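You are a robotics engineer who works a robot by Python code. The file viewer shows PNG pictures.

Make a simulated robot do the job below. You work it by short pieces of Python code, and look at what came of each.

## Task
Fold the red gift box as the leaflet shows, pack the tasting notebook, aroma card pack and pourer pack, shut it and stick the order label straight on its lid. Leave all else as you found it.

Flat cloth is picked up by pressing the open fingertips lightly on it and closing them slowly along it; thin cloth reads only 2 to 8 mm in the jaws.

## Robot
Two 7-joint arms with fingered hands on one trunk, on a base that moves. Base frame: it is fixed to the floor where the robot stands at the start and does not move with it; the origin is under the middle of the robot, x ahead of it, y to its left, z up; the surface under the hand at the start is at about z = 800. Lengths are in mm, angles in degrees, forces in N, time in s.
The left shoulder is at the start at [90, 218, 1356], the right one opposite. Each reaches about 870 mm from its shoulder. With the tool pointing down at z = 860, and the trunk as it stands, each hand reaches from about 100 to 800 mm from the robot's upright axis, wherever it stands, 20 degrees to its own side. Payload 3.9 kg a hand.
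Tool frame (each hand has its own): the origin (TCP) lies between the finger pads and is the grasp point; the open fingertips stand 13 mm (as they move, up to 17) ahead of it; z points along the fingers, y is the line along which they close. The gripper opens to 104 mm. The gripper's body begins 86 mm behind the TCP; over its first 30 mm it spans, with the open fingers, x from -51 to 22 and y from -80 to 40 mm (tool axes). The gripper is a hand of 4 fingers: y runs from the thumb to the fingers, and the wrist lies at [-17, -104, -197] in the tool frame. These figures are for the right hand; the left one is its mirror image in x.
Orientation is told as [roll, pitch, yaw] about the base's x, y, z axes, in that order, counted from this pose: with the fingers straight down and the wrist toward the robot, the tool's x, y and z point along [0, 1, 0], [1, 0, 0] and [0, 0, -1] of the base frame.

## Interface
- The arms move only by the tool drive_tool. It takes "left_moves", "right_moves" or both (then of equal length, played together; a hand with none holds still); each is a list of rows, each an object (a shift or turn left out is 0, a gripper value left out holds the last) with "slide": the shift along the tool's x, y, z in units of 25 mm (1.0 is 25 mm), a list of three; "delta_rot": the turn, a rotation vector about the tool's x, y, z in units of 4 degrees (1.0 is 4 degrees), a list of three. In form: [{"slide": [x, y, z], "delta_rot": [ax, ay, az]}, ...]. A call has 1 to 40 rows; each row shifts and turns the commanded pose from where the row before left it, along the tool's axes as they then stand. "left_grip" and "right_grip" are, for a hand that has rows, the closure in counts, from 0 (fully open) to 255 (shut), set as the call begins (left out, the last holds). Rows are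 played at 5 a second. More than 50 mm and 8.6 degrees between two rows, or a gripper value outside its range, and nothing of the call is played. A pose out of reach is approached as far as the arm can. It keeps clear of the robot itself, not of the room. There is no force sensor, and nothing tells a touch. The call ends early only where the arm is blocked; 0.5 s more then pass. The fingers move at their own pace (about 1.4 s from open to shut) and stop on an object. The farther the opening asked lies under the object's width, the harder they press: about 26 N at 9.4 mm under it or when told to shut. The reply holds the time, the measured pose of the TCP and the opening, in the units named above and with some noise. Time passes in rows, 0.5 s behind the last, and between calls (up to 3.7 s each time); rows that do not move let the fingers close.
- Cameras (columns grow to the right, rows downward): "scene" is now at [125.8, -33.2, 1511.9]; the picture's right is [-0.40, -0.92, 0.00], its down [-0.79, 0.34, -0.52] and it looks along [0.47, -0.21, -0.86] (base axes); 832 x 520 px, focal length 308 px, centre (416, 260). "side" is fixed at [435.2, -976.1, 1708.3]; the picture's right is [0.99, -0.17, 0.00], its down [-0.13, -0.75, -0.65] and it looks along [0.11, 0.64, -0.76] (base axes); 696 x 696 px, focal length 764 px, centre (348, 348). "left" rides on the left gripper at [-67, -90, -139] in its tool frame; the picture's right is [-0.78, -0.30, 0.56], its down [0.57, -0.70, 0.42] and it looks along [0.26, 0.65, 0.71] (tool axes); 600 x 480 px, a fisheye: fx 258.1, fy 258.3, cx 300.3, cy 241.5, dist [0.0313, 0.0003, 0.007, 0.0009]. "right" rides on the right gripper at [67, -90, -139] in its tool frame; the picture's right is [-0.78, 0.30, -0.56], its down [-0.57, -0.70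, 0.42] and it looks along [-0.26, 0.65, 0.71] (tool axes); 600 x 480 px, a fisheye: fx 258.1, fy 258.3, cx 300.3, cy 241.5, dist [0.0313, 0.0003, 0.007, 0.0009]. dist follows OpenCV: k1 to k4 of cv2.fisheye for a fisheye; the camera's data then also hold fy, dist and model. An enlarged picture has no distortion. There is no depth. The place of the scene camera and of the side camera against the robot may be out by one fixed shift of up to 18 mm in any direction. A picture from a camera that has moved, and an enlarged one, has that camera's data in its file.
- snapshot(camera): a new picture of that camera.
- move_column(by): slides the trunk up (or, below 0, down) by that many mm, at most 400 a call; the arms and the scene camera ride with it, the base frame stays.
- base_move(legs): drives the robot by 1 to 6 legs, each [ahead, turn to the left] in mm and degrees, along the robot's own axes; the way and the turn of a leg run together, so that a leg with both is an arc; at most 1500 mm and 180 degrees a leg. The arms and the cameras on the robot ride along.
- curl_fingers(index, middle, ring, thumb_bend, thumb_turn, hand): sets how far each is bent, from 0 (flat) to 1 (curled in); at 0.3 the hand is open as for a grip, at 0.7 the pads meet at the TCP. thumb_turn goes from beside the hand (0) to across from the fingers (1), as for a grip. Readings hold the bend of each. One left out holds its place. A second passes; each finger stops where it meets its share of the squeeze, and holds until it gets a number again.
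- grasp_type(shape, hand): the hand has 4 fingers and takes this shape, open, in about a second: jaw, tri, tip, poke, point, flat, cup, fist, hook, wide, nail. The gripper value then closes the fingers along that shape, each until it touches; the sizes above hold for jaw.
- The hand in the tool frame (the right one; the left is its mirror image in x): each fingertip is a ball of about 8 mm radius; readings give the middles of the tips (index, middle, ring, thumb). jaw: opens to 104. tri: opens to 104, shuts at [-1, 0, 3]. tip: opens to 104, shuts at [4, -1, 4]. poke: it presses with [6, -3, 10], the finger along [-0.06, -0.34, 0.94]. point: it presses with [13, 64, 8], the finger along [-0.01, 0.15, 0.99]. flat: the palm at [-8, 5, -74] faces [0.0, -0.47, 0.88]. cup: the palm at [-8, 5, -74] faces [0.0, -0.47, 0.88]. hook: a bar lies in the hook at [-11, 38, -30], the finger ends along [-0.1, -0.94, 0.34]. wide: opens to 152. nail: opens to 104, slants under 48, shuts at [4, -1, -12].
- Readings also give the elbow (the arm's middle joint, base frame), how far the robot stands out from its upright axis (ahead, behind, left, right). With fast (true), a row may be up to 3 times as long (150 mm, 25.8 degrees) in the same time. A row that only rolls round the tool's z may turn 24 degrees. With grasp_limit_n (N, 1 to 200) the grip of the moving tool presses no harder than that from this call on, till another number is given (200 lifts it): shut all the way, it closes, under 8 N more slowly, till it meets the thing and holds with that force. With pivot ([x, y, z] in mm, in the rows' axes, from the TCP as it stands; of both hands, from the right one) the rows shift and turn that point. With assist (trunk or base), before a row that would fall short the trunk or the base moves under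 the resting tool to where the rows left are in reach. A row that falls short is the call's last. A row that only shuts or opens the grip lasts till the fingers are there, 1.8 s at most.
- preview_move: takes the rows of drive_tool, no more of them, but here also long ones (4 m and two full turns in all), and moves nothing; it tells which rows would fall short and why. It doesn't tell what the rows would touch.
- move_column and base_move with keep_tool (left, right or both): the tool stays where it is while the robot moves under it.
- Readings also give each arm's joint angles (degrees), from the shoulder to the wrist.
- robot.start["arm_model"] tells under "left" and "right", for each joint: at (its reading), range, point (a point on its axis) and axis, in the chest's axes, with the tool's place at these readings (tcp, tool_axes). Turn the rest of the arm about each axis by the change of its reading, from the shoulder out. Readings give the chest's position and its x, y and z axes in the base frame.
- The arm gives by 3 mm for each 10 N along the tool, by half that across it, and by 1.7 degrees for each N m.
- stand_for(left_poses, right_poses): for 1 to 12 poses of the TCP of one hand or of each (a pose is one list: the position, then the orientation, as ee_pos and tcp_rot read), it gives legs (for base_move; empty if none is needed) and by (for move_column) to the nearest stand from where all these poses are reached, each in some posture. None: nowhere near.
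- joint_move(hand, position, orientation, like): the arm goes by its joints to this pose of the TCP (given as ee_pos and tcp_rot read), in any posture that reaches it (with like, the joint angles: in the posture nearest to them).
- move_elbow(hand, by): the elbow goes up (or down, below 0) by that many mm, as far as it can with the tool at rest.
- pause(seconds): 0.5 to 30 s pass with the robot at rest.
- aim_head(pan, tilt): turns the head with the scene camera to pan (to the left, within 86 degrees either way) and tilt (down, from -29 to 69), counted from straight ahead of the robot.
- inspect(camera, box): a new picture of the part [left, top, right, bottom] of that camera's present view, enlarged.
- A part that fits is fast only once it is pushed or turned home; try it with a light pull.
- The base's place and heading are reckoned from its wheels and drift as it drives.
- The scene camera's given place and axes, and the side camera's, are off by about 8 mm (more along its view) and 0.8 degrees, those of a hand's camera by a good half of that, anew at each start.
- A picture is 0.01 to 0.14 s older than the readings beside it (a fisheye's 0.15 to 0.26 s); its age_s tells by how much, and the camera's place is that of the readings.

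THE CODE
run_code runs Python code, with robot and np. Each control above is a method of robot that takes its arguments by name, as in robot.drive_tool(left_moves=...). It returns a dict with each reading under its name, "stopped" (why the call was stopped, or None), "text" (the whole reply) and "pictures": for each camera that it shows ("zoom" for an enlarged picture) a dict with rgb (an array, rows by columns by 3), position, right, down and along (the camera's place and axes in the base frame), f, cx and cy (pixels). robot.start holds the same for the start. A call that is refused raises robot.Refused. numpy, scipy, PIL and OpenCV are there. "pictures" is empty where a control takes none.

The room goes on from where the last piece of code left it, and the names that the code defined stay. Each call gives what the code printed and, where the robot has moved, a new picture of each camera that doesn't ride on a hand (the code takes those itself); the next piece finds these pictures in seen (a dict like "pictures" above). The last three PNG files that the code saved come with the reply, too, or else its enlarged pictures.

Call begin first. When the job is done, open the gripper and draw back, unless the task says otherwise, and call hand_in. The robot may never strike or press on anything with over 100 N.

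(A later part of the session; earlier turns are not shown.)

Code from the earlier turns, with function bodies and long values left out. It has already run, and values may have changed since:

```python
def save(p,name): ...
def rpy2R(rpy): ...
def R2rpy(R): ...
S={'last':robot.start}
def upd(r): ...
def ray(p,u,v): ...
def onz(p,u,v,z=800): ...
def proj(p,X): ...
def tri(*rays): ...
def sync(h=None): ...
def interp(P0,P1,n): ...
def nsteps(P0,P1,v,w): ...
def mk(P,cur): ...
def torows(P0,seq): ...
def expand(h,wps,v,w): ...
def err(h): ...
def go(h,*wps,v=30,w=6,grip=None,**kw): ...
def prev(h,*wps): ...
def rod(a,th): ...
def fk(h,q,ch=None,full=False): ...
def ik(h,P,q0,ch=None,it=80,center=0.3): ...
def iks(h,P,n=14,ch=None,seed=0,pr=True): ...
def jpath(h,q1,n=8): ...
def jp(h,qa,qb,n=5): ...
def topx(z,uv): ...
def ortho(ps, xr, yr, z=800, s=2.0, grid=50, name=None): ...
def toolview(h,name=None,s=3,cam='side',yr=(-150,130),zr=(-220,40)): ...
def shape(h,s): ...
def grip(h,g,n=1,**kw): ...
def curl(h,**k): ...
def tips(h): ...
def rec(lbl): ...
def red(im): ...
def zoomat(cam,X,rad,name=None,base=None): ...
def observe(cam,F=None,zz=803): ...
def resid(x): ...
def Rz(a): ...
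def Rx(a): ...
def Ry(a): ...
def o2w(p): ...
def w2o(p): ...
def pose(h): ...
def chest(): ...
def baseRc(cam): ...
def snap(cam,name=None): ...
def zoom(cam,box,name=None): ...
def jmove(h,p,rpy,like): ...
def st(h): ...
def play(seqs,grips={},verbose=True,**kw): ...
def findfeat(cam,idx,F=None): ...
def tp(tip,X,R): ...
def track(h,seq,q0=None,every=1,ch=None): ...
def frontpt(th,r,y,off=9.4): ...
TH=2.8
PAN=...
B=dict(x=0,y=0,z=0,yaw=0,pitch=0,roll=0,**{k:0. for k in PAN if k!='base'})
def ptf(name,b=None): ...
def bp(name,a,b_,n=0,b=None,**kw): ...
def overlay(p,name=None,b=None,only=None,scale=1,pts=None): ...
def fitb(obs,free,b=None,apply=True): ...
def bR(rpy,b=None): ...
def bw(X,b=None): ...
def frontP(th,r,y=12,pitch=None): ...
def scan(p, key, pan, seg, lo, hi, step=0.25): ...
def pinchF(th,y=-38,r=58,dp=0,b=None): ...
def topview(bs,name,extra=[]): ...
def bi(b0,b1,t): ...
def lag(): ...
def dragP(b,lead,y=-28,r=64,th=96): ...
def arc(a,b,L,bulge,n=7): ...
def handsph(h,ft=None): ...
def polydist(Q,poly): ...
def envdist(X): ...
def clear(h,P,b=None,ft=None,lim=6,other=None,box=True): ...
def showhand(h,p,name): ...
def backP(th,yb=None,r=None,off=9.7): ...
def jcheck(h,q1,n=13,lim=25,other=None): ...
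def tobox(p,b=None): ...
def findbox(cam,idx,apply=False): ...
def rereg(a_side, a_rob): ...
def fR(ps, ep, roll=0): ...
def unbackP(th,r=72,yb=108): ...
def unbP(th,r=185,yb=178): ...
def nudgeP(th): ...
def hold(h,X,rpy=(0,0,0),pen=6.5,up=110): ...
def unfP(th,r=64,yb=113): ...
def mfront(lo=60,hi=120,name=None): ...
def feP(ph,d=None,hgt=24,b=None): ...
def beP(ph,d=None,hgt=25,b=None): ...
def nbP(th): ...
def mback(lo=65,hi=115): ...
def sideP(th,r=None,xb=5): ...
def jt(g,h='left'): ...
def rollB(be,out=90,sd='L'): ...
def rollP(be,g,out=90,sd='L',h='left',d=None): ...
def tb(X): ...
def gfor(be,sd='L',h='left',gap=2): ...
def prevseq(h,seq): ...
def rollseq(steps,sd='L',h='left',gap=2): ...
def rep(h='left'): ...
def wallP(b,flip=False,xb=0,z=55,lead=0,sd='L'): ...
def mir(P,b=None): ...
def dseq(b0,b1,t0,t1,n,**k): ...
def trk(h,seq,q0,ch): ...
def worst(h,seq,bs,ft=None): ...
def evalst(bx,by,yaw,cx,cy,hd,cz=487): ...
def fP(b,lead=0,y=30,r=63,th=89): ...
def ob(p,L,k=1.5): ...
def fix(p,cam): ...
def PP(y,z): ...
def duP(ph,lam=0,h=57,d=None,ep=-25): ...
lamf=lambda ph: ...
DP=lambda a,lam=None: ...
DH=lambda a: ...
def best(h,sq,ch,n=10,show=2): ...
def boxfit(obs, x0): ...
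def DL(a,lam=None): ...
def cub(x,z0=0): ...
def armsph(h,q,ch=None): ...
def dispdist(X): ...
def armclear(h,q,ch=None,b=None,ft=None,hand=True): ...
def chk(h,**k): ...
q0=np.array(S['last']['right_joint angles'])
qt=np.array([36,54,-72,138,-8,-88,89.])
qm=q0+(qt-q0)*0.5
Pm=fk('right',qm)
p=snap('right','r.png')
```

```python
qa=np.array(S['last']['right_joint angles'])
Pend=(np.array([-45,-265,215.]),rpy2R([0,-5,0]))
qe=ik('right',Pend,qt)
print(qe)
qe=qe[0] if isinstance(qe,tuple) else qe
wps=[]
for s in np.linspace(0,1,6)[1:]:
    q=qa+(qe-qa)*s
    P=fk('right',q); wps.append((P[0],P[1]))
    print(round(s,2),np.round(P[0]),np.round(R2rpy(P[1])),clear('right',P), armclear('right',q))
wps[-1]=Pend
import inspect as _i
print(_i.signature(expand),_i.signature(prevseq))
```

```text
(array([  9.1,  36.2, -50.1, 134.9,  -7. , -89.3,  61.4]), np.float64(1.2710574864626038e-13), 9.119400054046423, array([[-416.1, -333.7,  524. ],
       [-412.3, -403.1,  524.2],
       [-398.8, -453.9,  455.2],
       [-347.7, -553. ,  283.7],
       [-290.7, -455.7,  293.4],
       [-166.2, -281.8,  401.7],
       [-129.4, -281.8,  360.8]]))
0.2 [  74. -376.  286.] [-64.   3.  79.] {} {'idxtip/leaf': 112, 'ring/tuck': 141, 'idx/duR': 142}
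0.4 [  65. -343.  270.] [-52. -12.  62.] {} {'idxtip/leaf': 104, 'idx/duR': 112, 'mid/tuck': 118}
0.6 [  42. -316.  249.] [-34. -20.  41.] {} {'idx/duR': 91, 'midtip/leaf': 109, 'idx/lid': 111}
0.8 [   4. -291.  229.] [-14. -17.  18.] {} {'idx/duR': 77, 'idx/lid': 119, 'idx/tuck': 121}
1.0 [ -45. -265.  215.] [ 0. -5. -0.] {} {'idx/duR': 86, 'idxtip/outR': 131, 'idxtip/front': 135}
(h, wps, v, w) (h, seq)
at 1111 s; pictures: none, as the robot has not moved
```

```python
go('right',*wps,v=25,w=6)
rep('right'); print(pose('right')[0],R2rpy(pose('right')[1]),S['last']['right_joint angles'])
p=snap('right'); overlay(p,'ro.png',scale=2)
```

```text
right [ -45.5 -264.4  214.2] [-0.4 -5.2  0.1] err [-0.5  0.6 -0.8] [-0.4 -0.2  0. ] w 46.9 | q [16, 44, -56, 136, -2, -89, 70] elb [-317. -582.  310.] t 1116.9
w 46.9 [ -65.5 -202.   213.4] [-131.3 -190.6  208.2] err [-0.5  0.6 -0.8]
[ -45.5 -264.4  214.2] [-0.4 -5.2  0.1] [16.3, 44.2, -55.9, 136.3, -2.5, -89.3, 70.4]
at 1117 s; pictures: scene, side, ro.png
```

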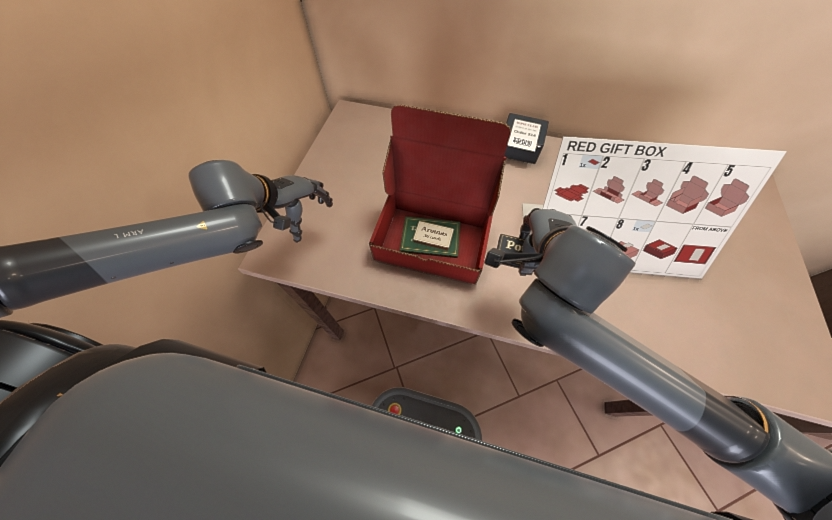

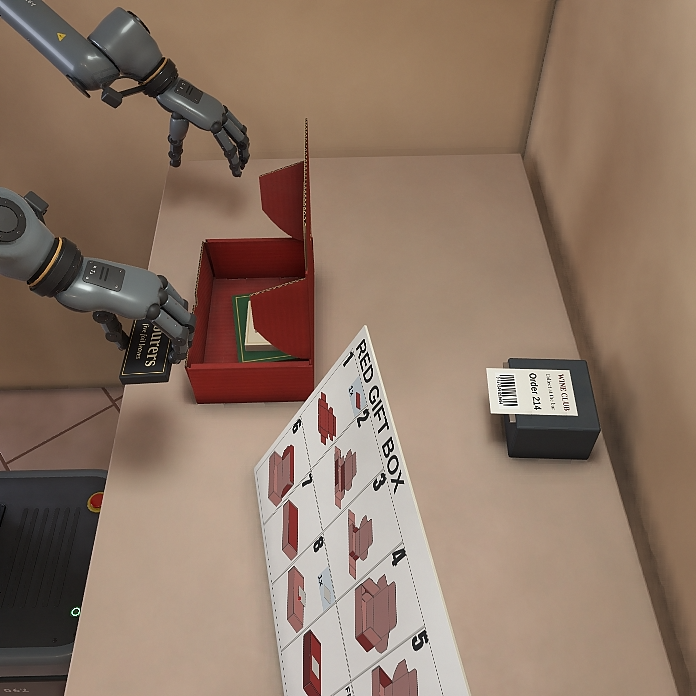

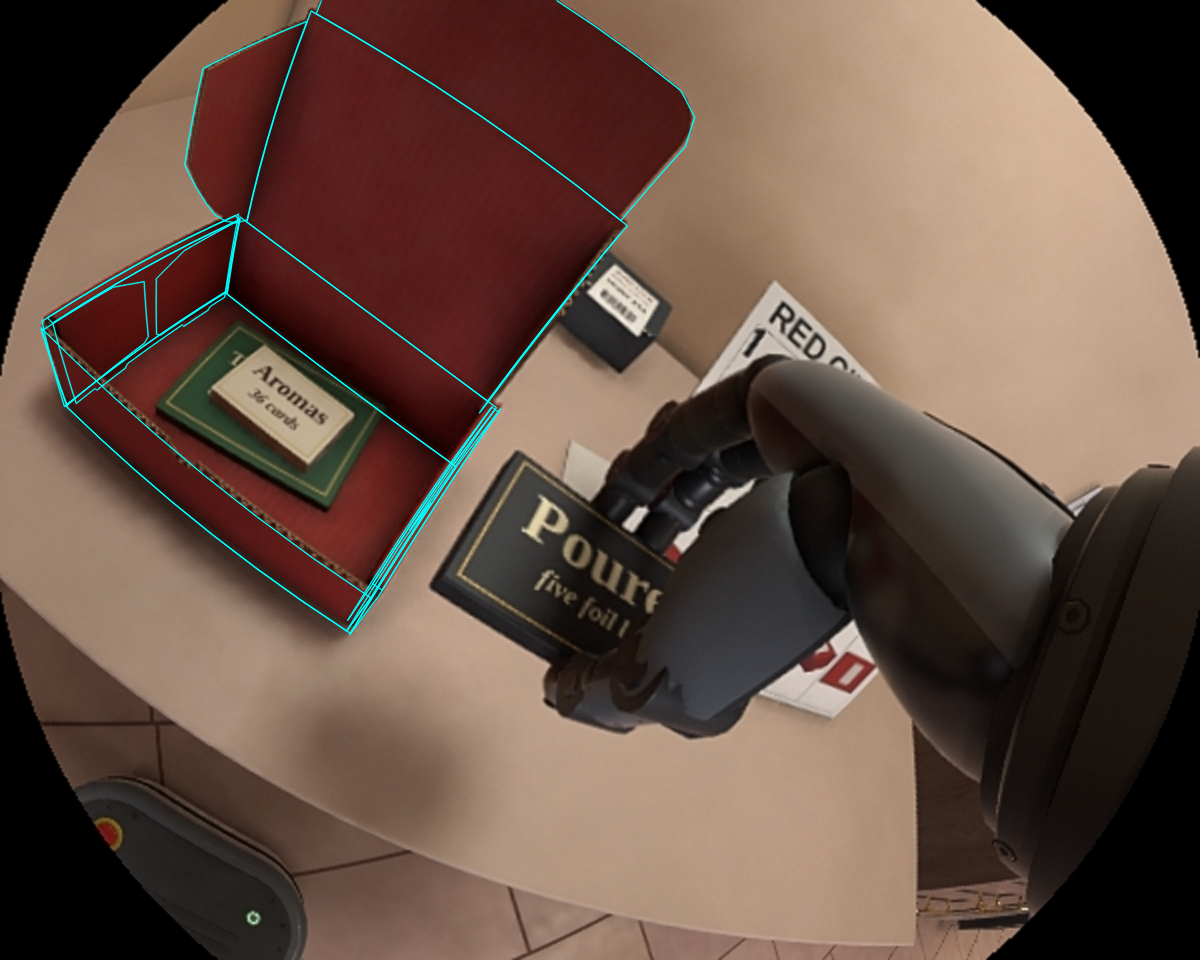

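```python
Rp=rpy2R([0,0,B['yaw']])
W1=(bw([-80,-120,150]),Rp); W2=(bw([-70,-10,125]),Rp); W3=(bw([12,3,122]),Rp); W4=(bw([12,3,60]),Rp); W5=(bw([12,3,41]),Rp)
for W in (W1,W2,W3,W4,W5):
    q,e,m,_=ik('right',W,np.array(S['last']['right_joint angles']))
    print(np.round(W[0]),np.round(q),round(e,1),round(m,1),clear('right',W,lim=15))
go('right',W1,W2,W3,v=22,w=5)
p=snap('right'); overlay(p,'ro.png',scale=2)
```

```text
[ -30. -194.  150.] [ 12.  21. -54. 117. -10. -87.  60.] 0.0 27.3 {}
[-20. -84. 125.] [ 24.   8. -64.  97. -10. -87.  71.] 0.0 27.9 {}
[ 61. -70. 122.] [ 41.   9. -66.  83.   5. -79.  77.] 0.0 31.8 {'mid/lid': 12, 'ring/lid': 13}
[ 61. -70.  60.] [ 36.   5. -66.  72.  -1. -70.  77.] 0.0 27.5 {'mid/back': 14, 'ring/back': 14, 'mid/lid': 11, 'ring/lid': 12}
[ 61. -70.  41.] [ 35.   3. -67.  68.  -3. -67.  78.] 0.0 26.2 {'mid/back': 11, 'ring/back': 12, 'mid/lid': 11, 'ring/lid': 12}
right [ 61.4 -71.5 121.6] [-0.1 -0.1  0.5] err [-0.  -1.  -0.4] [-0.1 -0.1  0.2] w 47.0 | q [39, 8, -64, 82, 2, -79, 75] elb [-215. -389.  303.] t 1120.5
at 1121 s; pictures: scene, side, ro.png
```

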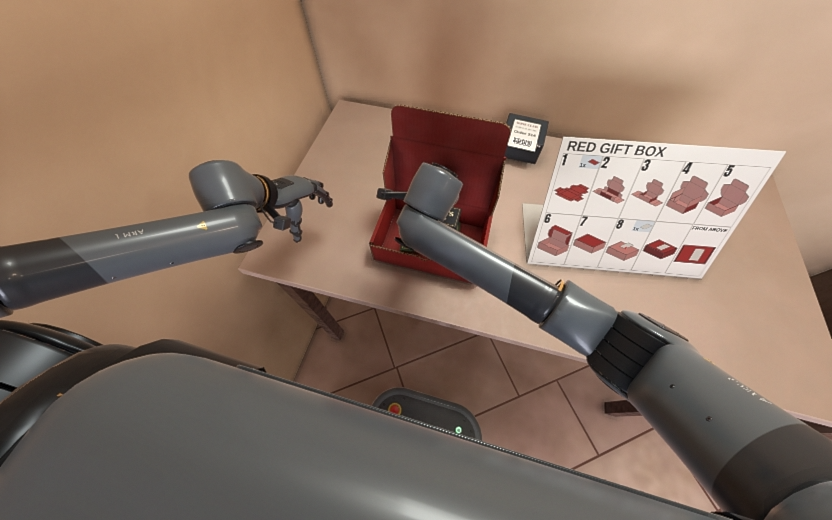

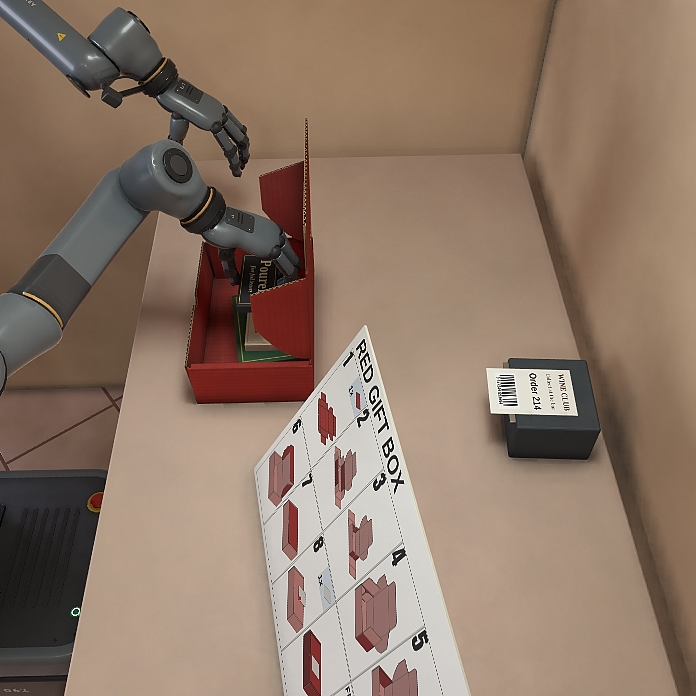

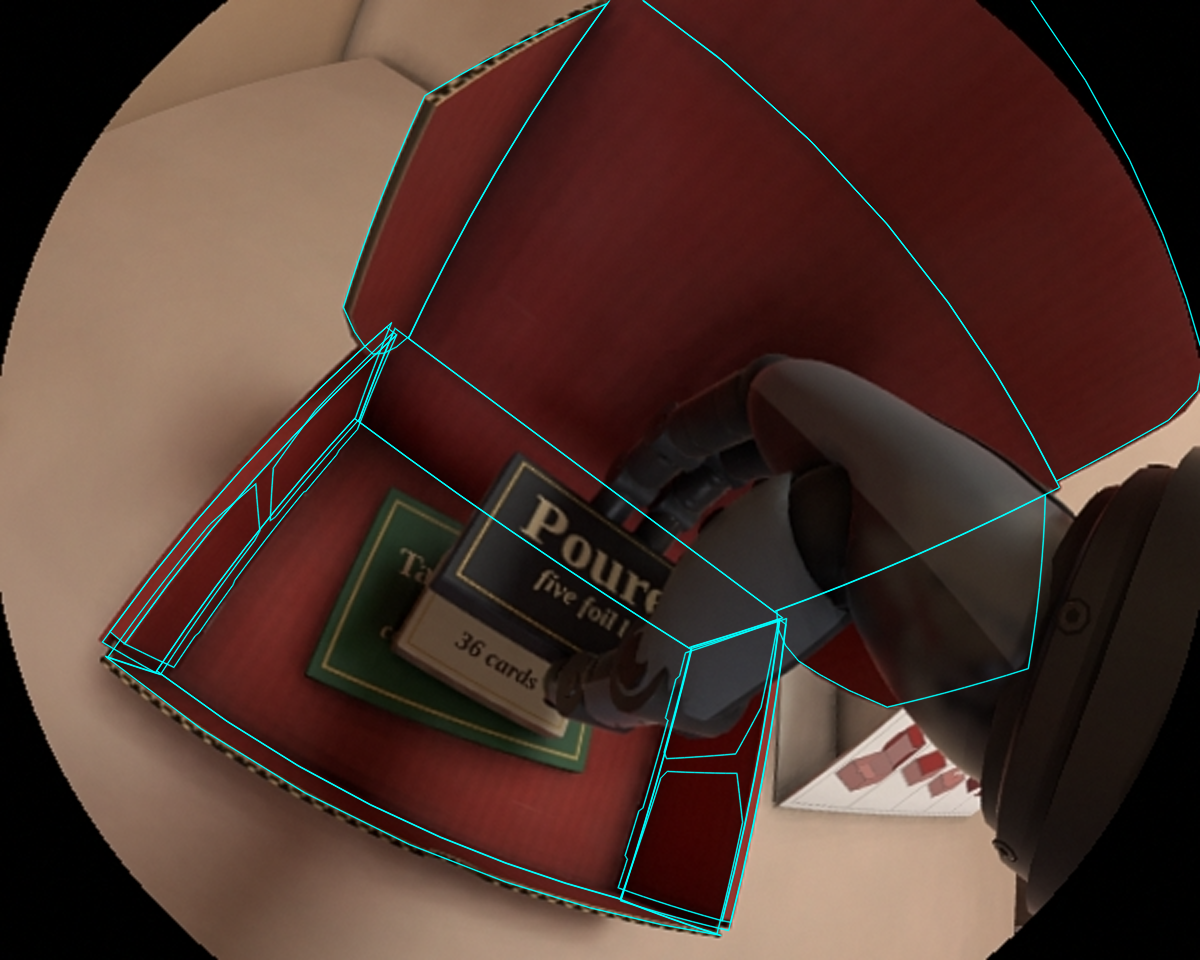

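```python
for uv in [(400,643),(567,722)]:
    print(tb(onz(p,uv[0]/2,uv[1]/2,29.3)))
go('right',(bw([11,4,56]),Rp),v=18,w=5)
p=snap('right'); overlay(p,'ro.png',scale=2)
```

```text
[-15.3  44.4  29.3]
[ -8.8 -45.9  29.3]
right [ 62.  -71.5  55.3] [-0.1 -0.2  0.4] err [ 1.6 -2.  -0.7] [-0.1 -0.2  0.1] w 47.3 | q [38, 6, -69, 72, 0, -70, 79] elb [-224. -381.  296.] t 1122.6
at 1123 s; pictures: scene, side, ro.png
```

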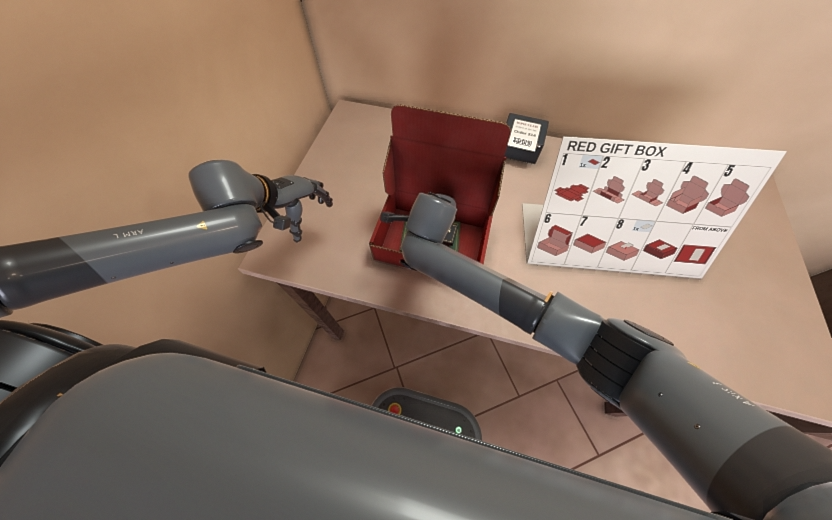

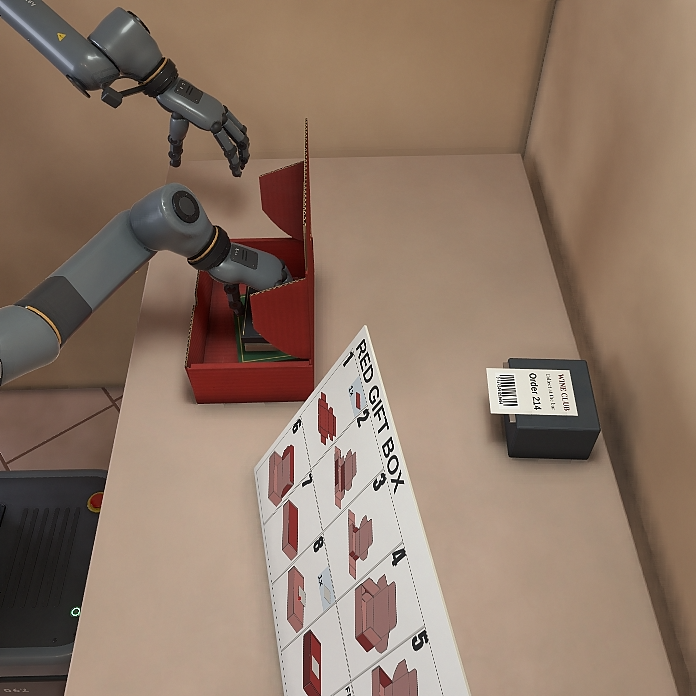

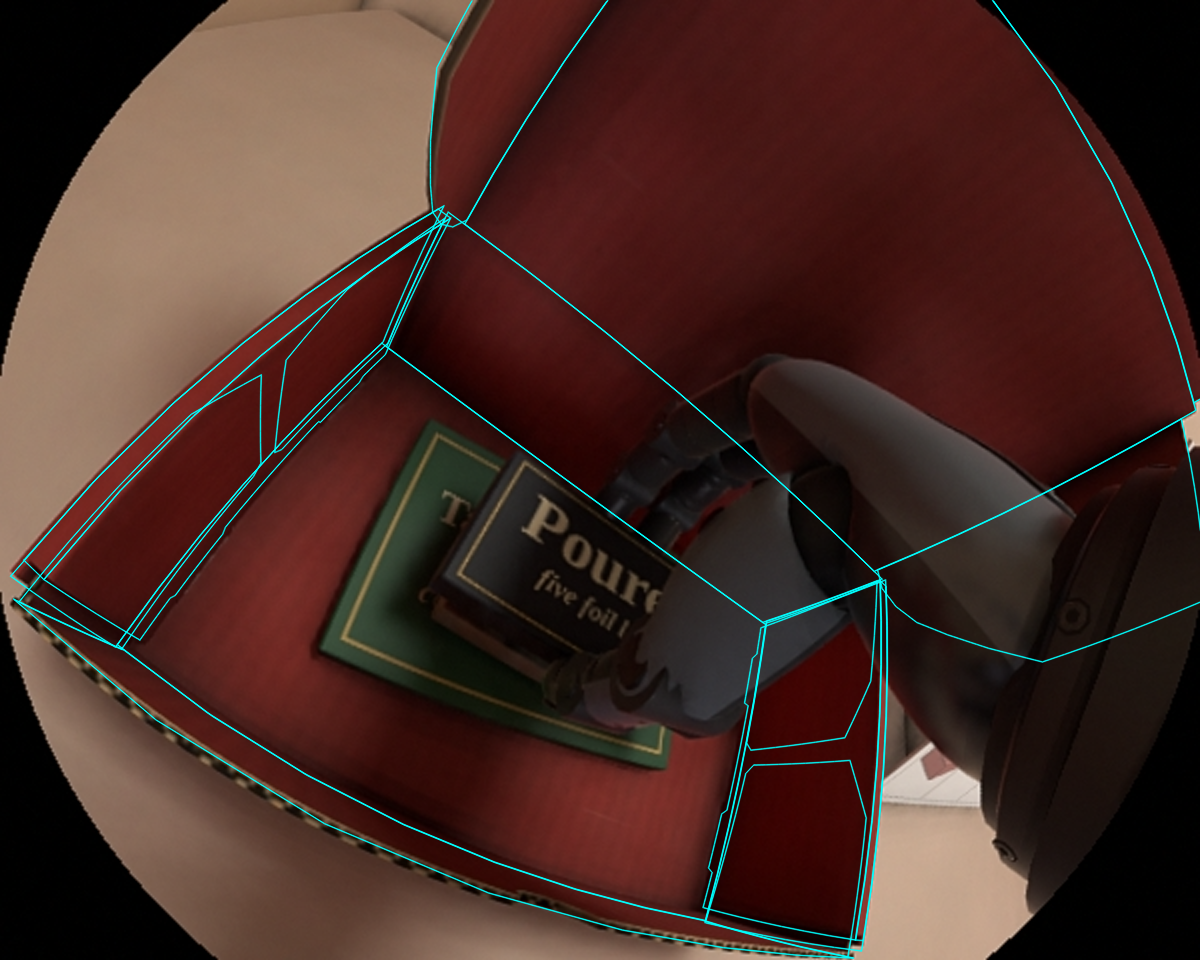

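```python
go('right',(bw([13,4,42]),Rp),v=6,w=5)
print(tips('right'))
grip('right',100,n=4)
rep('right')
go('right',(bw([11,4,70]),Rp),(bw([0,4,125]),Rp),(bw([-40,-30,160]),Rp),v=20,w=5)
p=snap('right'); overlay(p,'ro.png',scale=2)
```

```text
right [ 62.4 -69.5  43.8] [ 0.  -0.3  0.5] err [-0.  -0.1  1.8] [ 0.  -0.3  0.2] w 47.3 | q [38, 5, -69, 69, 0, -67, 80] elb [-226. -377.  298.] t 1123.7
[[  92.9  -59.5   39.9]
 [  93.   -80.6   40.4]
 [  93.9 -101.1   44.2]
 [  26.8  -70.1   40.8]]
w 63.9 [52.3 -8.8 37.9] [-28.5   2.4  38.2] err [-0.1 -1.6 -0.8]
right [   8.7 -103.7  158.6] [-0.1 -0.2  0.5] err [-0.9  0.  -1.4] [-0.1 -0.2  0.2] w 63.9 | q [33, 15, -64, 102, 0, -89, 74] elb [-238. -434.  288.] t 1127.8
at 1128 s; pictures: scene, side, ro.png
```

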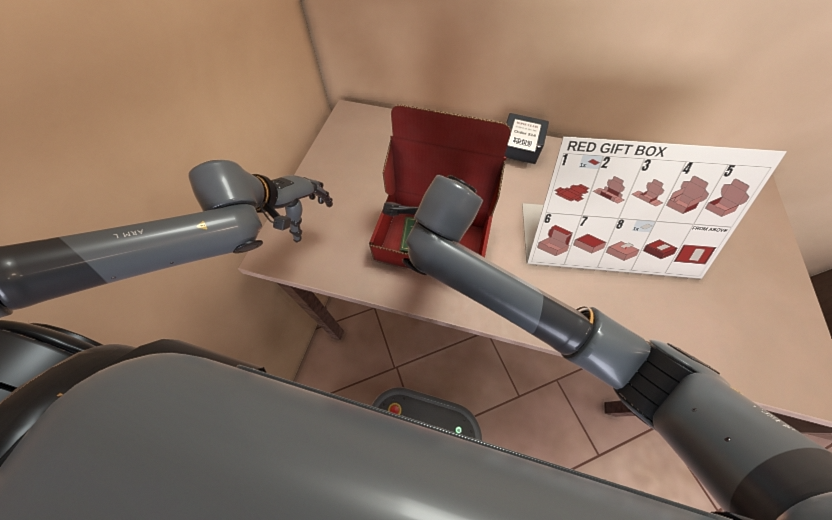

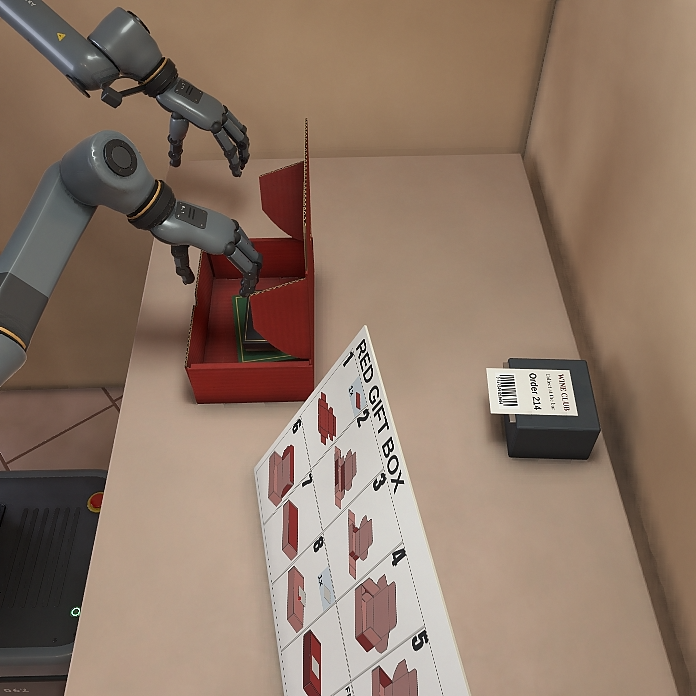

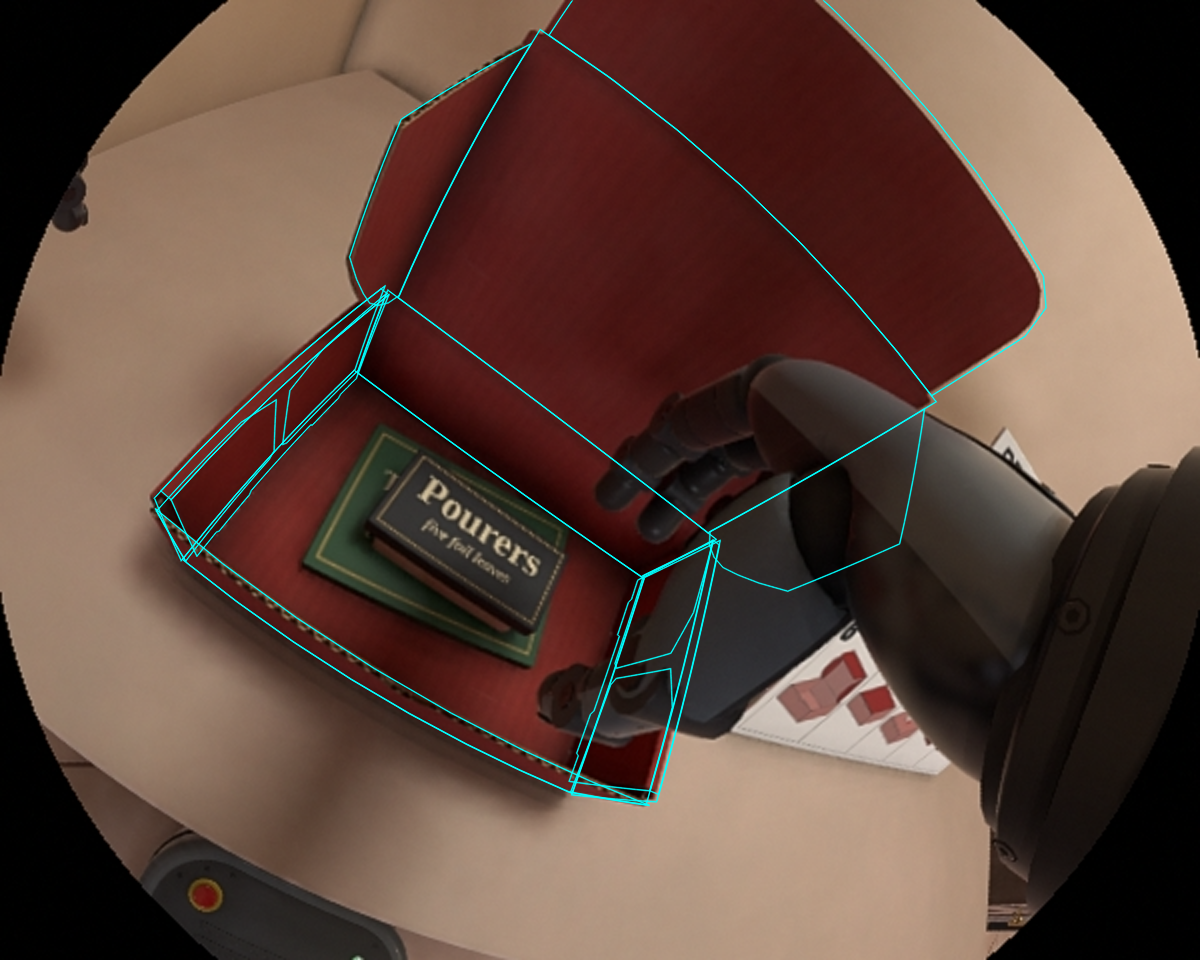

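```python
go('right',(np.array([-40,-170,260.]),rpy2R([0,-20,0])),v=25,w=5,grip=0,grasp_limit_n=200)
go('left',(pose('left')[0]+np.array([-20,0,60]),pose('left')[1]),v=25,grasp_limit_n=200)
shape('left','point'); curl('left',index=0)
curl('right',index=.35,middle=.35,ring=.35,thumb_turn=0,thumb_bend=0.1)
robot.pause(seconds=2); 
r=robot.pause(seconds=1); upd(r)
for h in ('left','right'):
    p_,R_=pose(h); print(h,np.round((tips(h)-p_)@R_,1),S['last'][h+'_bend'])
print(tb(bp('lid',331,0,0)),tb(bp('lid',331,0,10)),tb(bp('tuck',406,0,0)),tb(bp('tuck',406,0,0,tuck=90)),tb(bp('tuck',406,0,0,tuck=90,lid=90)),tb(bp('lid',331,0,0,lid=90)),TH)
print(tb(bp('front',-167,0,0)),tb(bp('front',-167,0,0,front=90)))
print({k:PAN[k] for k in ('front','lid','tuck','duL')})
print(fR(0,0),R2rpy(fR(0,0)))
```

```text
right [ -40.6 -169.8  260.5] [ -0.4 -19.7   0.2] err [-0.6  0.2  0.5] [-0.4  0.3  0. ] w 103.8 | q [28, 29, -70, 129, -21, -98, 77] elb [-262. -508.  297.] t 1129.7
left [-60.8 184.2 196.5] [-0.2  0.1 -9.1] err [-0.9  1.5  1.1] [-0.  -0.2  0. ] w 90.1 | q [-41, 92, 5, 132, 40, -31, 48] elb [-461.  331.  535.] t 1130.6
left [[-17.1  95.  -23.4]
 [ 12.   -6.6 -55.5]
 [ 29.9  -9.6 -61. ]
 [-17.2  29.9 -26.1]] [0.0, 1.0, 1.0, 1.0, 0.88]
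right [[ 12.4  53.3   3.3]
 [-10.5  52.9   3.8]
 [-34.5  53.8  -0. ]
 [107.8 -41.4 -86. ]] [0.35, 0.35, 0.35, 0.16, 0.0]
[ 86.5  -0.  247.9] [ 76.5  -0.  248. ] [ 87.4  -0.  322.9] [ 11.5  -0.  248.8] [-80.5   0.    7.9] [-80.5   0.   82.9] 2.8
[-88.4   0.   83.8] [-84.5   0.   83.9]
{'front': ('base', (-84.5, 0), (0, 1, 0), [(-84.5, 128), (-165.5, 128), (-165.5, -128), (-84.5, -128)]), 'lid': ('back', (166, 0), (0, -1, 0), [(166, 120), (331, 120), (331, -120), (166, -120)]), 'tuck': ('lid', (331, 0), (0, -1, 0), [(331, 115.5), (385, 115.5), (400, 109), (406, 95), (406, -95), (400, -109), (385, -115.5), (331, -115.5)]), 'duL': ('lid', (0, 120), (1, 0, 0), [(168, 120), (170, 132), (177, 145), (187, 157), (201, 168), (218, 180), (238, 192.5), (299, 192.5), (324, 120)])}
[[ 0.   0.7  0.7]
 [ 1.   0.   0. ]
 [ 0.   0.7 -0.7]] [  0. -42.   0.]
at 1139 s; pictures: scene, side
```

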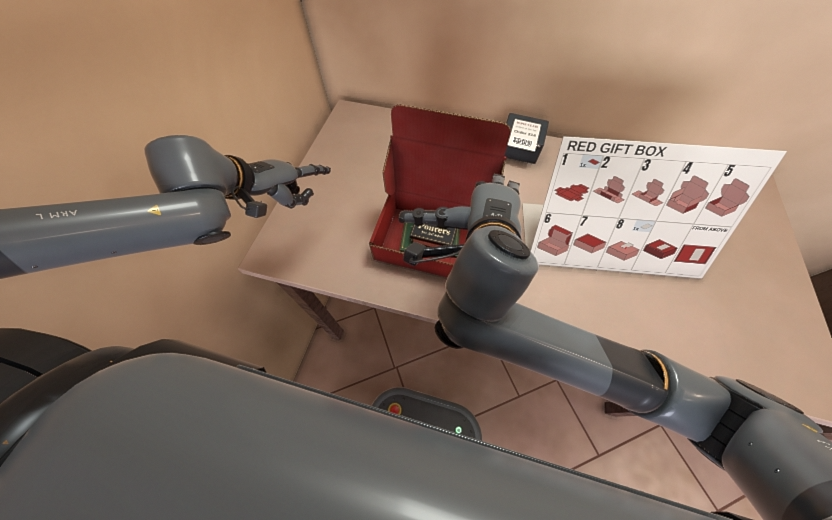

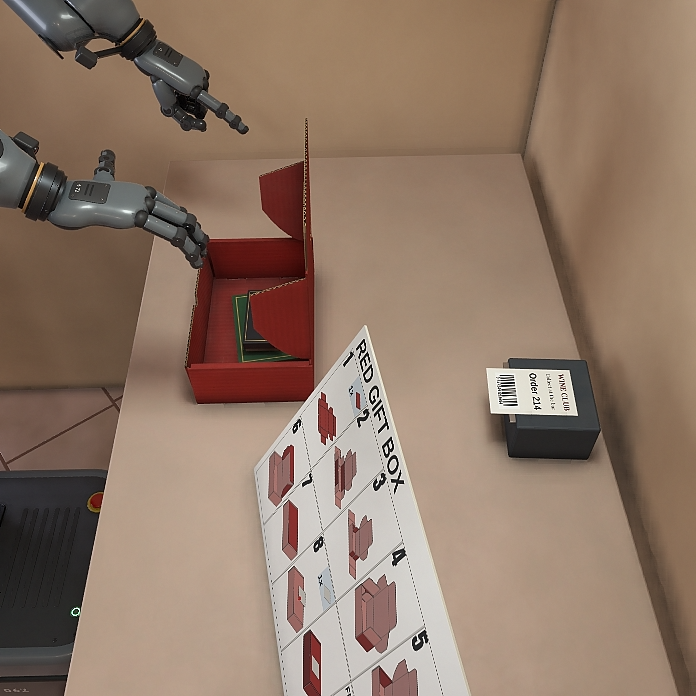

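```python
MIDR=np.array([-10.5,52.9,3.8]); IDXL=np.array([-17.1,95.5,-23.5])
def pushP(th,lam,a=58,gap=0,pitch=-12,yb=0):
    X=bp('tuck',331+a,yb,-(1.4+8+gap),lid=lam,tuck=th)
    R=Rz(B['yaw'])@rpy2R([0,pitch,0])
    return (X-R@MIDR,R)
def backP(lam,d=20,gap=0,hd=-25,ep=8,yb=0):
    X=bp('lid',331-d,yb,1.4+8+gap,lid=lam)
    R=fR(hd+B['yaw'],ep)
    return (X-R@IDXL,R)
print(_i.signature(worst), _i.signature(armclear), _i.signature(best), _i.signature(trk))
c0=chest()
for dz in (0,100,160):
    ch=(c0[0]+np.array([0,0,dz]),c0[1])
    print('dz',dz)
    q=np.array(S['last']['right_joint angles'])
    for th,lam in [(0,-1),(0,12),(35,12),(70,12),(105,8)]:
        P=pushP(th,lam); q,e,m,pts=ik('right',P,q,ch=ch)
        print(' R',th,lam,np.round(tb(P[0])),np.round(q),round(e,1),round(m))
    P=backP(12); q,e,m,pts=ik('left',P,np.array(S['last']['left_joint angles']),ch=ch)
    print(' L',np.round(tb(P[0])),np.round(q),round(e,1),round(m),np.round(pts[[3,-1]]))
```

```text
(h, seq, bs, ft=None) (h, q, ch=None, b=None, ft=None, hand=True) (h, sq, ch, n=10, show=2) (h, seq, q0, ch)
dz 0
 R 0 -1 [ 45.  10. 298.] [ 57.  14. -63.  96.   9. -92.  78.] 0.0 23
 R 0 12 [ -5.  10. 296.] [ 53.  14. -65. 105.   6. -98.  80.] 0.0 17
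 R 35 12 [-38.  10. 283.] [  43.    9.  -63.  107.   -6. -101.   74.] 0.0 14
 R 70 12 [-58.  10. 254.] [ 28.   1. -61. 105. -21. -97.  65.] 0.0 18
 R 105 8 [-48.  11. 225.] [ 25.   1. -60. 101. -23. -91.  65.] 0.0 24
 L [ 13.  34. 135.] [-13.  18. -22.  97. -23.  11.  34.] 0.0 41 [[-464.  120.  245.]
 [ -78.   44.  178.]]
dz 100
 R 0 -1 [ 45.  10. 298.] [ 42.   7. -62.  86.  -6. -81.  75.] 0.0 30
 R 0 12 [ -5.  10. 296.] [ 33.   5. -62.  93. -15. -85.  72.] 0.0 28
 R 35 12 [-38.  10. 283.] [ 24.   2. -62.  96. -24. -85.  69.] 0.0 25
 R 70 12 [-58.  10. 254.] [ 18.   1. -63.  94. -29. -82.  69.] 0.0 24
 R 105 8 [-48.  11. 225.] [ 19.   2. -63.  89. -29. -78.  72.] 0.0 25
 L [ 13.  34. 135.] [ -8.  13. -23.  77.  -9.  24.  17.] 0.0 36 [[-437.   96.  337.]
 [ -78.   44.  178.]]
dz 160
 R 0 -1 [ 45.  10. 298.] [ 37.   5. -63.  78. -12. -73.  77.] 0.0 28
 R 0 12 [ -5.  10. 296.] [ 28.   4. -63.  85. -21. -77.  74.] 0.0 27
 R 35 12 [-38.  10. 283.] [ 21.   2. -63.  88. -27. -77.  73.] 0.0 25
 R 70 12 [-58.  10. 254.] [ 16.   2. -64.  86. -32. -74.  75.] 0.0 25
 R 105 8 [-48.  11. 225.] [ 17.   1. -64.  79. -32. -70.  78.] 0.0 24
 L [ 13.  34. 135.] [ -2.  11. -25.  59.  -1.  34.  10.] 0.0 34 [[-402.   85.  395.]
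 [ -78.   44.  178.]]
at 1139 s; pictures: none, as the robot has not moved
```

```python
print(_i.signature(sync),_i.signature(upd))
r=robot.move_column(by=70); upd(r)
try: sync('left'); sync('right')
except TypeError: sync()
Pb=pushP(0,-0.7,gap=14)
up=(Pb[0]+np.array([0,0,50]),Pb[1]); up0=(up[0]+np.array([-90,-20,5]),Pb[1])
for P in (up0,up,Pb): print(np.round(P[0]),clear('right',P,lim=20))
PL=backP(12); PL0=(PL[0]+np.array([-70,60,15]),PL[1])
for P in (PL0,PL): print(np.round(P[0]),clear('left',P,lim=25))
sq=expand('left',[PL0,PL],25,5); print(len(sq),[clear('left',P,lim=20) for P in sq[::3]])
```

```text
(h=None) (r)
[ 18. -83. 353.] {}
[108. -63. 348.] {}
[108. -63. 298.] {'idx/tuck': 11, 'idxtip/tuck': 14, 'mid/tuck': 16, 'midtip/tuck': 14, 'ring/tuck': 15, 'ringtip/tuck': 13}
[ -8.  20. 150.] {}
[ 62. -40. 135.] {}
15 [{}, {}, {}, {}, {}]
at 1140 s; pictures: scene, side
```

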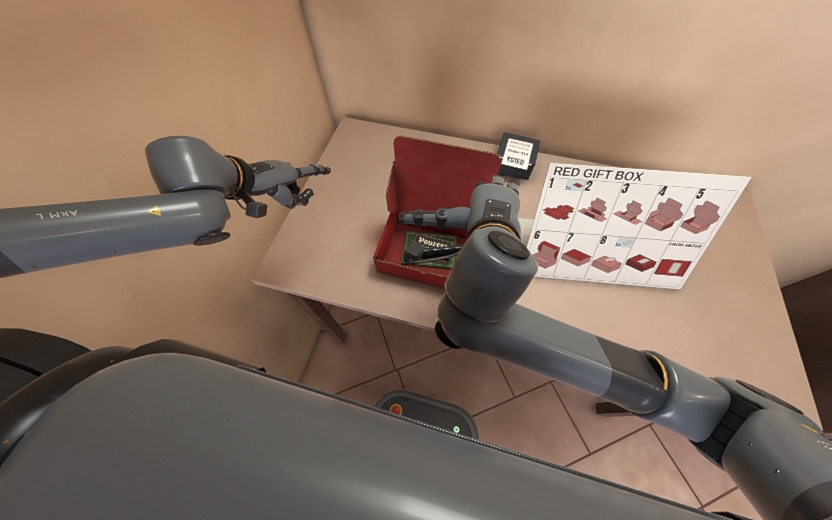

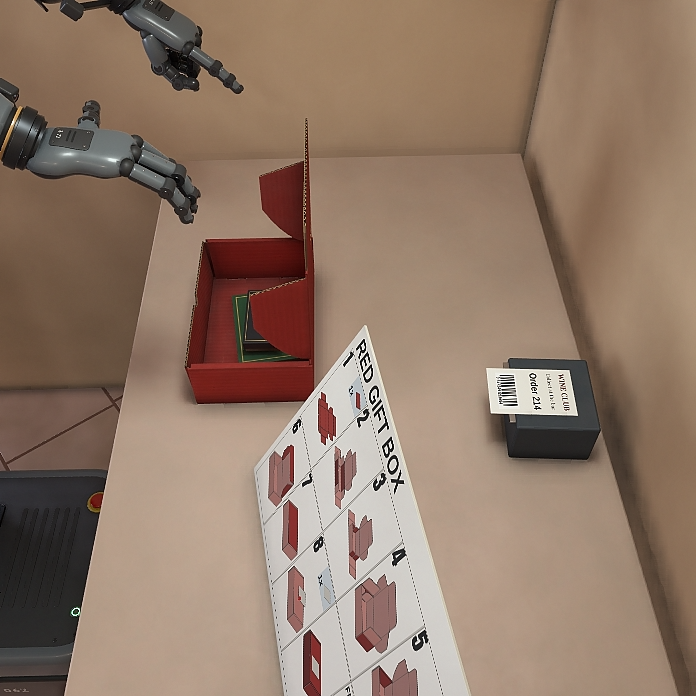

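```python
go('right',up0,up,v=25,w=5)
go('right',Pb,v=15)
PL00=(np.array([-60,100,200.]),PL[1])
sq=expand('left',[PL00,PL0,PL],25,5); print([clear('left',P,lim=20) for P in sq[::2]])
go('left',PL00,PL0,PL,v=22,w=5)
print(np.round([tb(t) for t in tips('left')],1)); print(np.round([tb(t) for t in tips('right')],1))
p=snap('left'); overlay(p,'lo.png',scale=2)
p=snap('right'); overlay(p,'ro.png',scale=2)
```

```text
right [109.2 -62.3 350.9] [  0.2 -12.3   0.2] err [1.7 0.4 2.6] [ 0.2 -0.3 -0.1] w 147.9 | q [53, 11, -61, 91, 5, -88, 75] elb [-162. -392.  431.] t 1142.4
right [109.3 -62.1 300.1] [  0.2 -12.4   0.2] err [1.7 0.6 1.8] [ 0.2 -0.4 -0.1] w 148.1 | q [50, 11, -65, 88, 2, -83, 79] elb [-172. -397.  416.] t 1143.7
[{}, {}, {}, {}, {}, {}, {}, {}, {}, {}]
left [ 64.8 -41.4 135.3] [ -0.1 -49.7 -24.9] err [ 2.4 -1.8  0.8] [ 0.1  0.3 -0.3] w 50.3 | q [-10, 18, -26, 86, 2, 17, 10] elb [-443.  119.  313.] t 1148.5
[[ 47.6  -2.  222.9]
 [-21.5  62.8 166.1]
 [-19.4  81.6 167.4]
 [  7.6  16.8 175. ]]
[[113.   23.8 308.4]
 [112.6   0.9 307.7]
 [111.6 -22.4 311.9]
 [ -0.5 118.3 376.5]]
at 1148 s; pictures: scene, side, lo.png, ro.png
```

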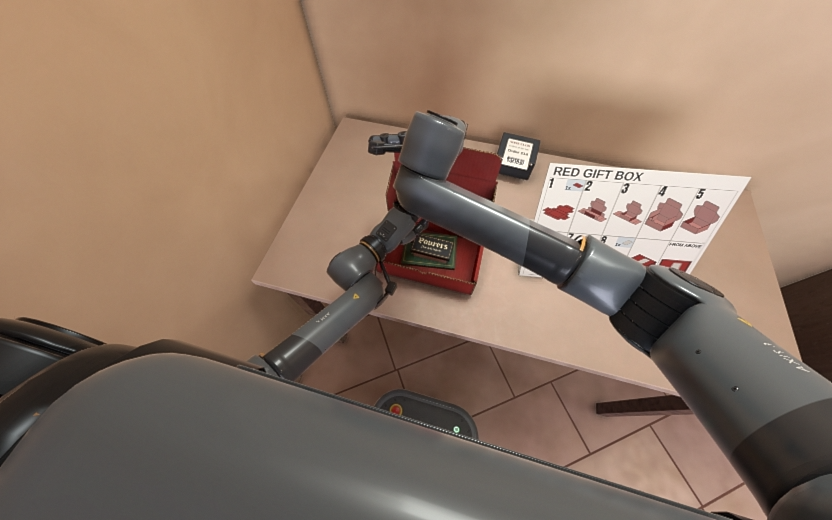

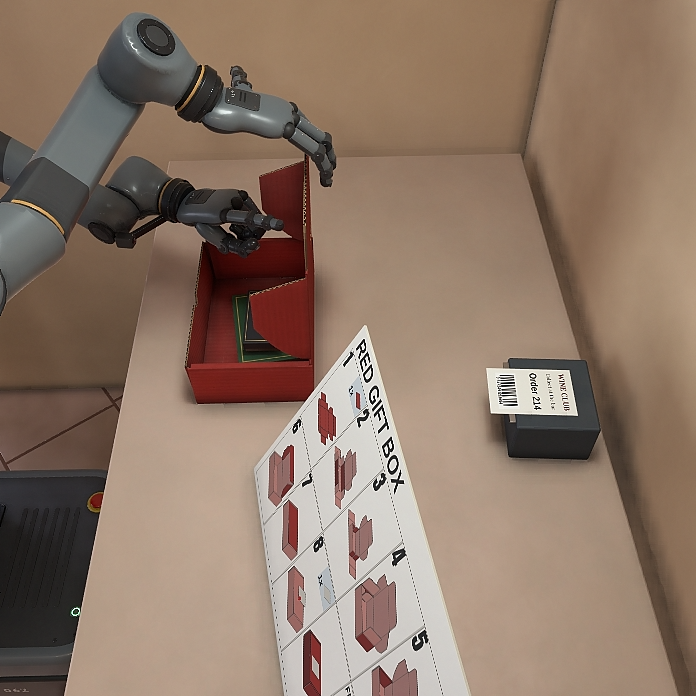

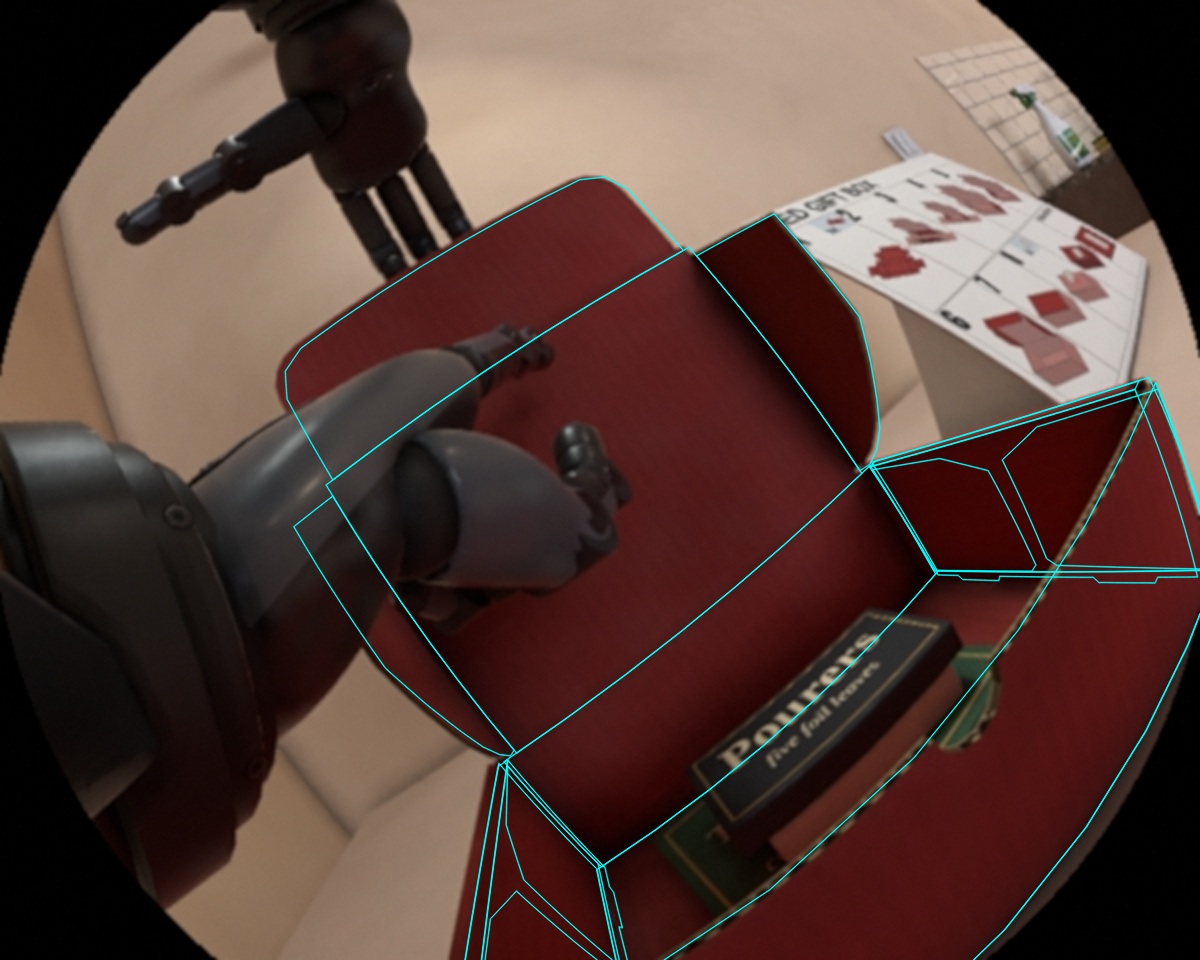

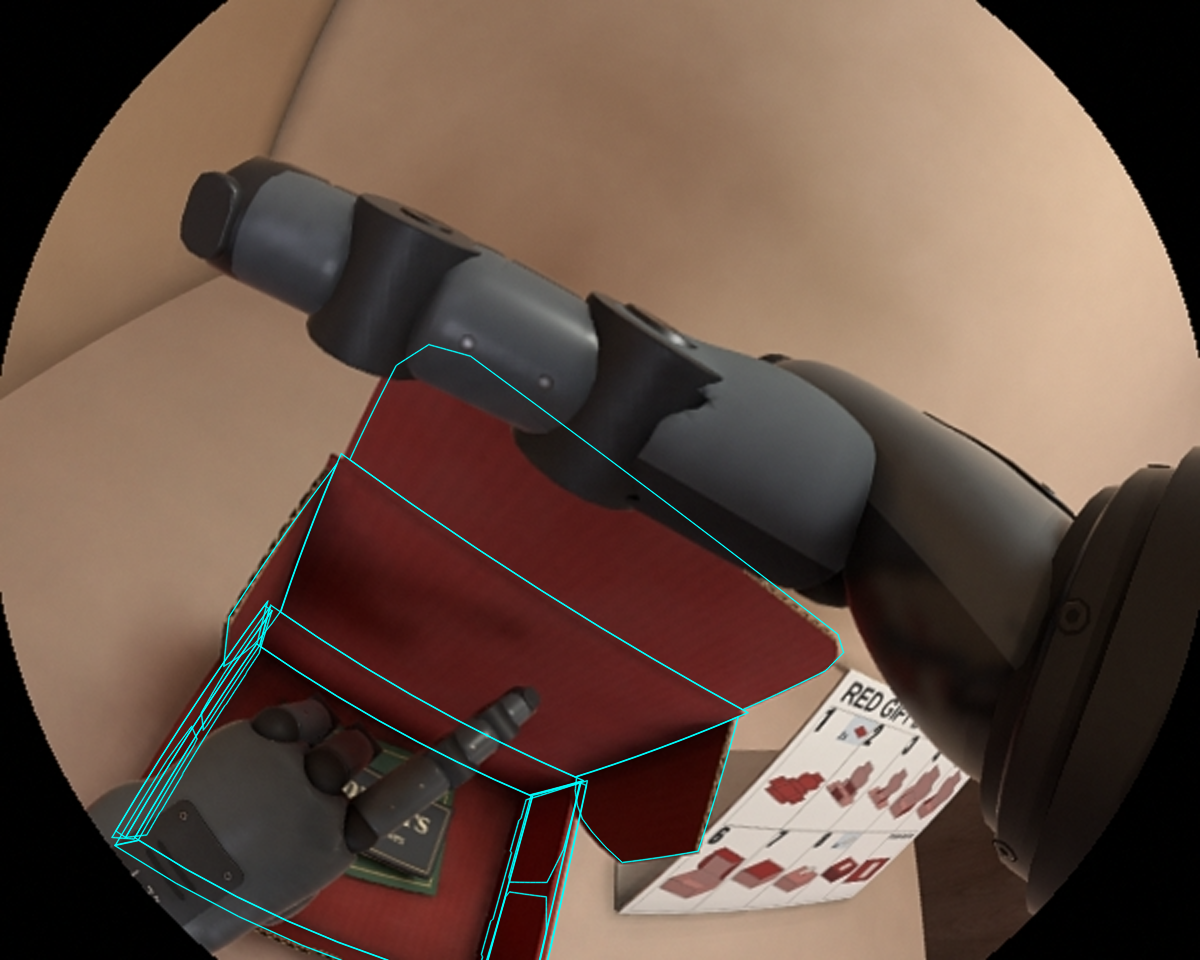

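```python
go('right',pushP(0,-0.7),pushP(0,6),pushP(0,12),v=7,w=5)
go('right',pushP(12,12),pushP(24,12),v=4,w=5)
print(np.round([tb(t) for t in tips('left')][0],1)); print(np.round([tb(t) for t in tips('right')][:3],1))
b=dict(B,lid=12,tuck=24)
p=snap('left'); overlay(p,'lo.png',b=b,scale=2)
p=zoomat('side',bw([20,0,170]),220) if False else zoom('side',[130,110,390,420])
overlay(p,'so.png',b=b)
```

```text
right [ 45.1 -62.9 297.7] [  0.2 -12.4   0.2] err [0.9 0.1 2. ] [ 0.2 -0.4 -0.1] w 149.2 | q [46, 13, -69, 99, -2, -91, 82] elb [-186. -409.  394.] t 1150.9
right [ 24.4 -63.2 293.2] [  0.2 -12.6   0.2] err [ 3.8 -0.1  3.7] [ 0.2 -0.6 -0.1] w 148.9 | q [44, 13, -70, 102, -4, -93, 83] elb [-195. -410.  392.] t 1153.0
[ 42.5  -2.7 229. ]
[[ 27.1  22.3 300.6]
 [ 26.8  -0.8 299.6]
 [ 25.7 -23.5 303.7]]
at 1153 s; pictures: scene, side, lo.png, so.png
```

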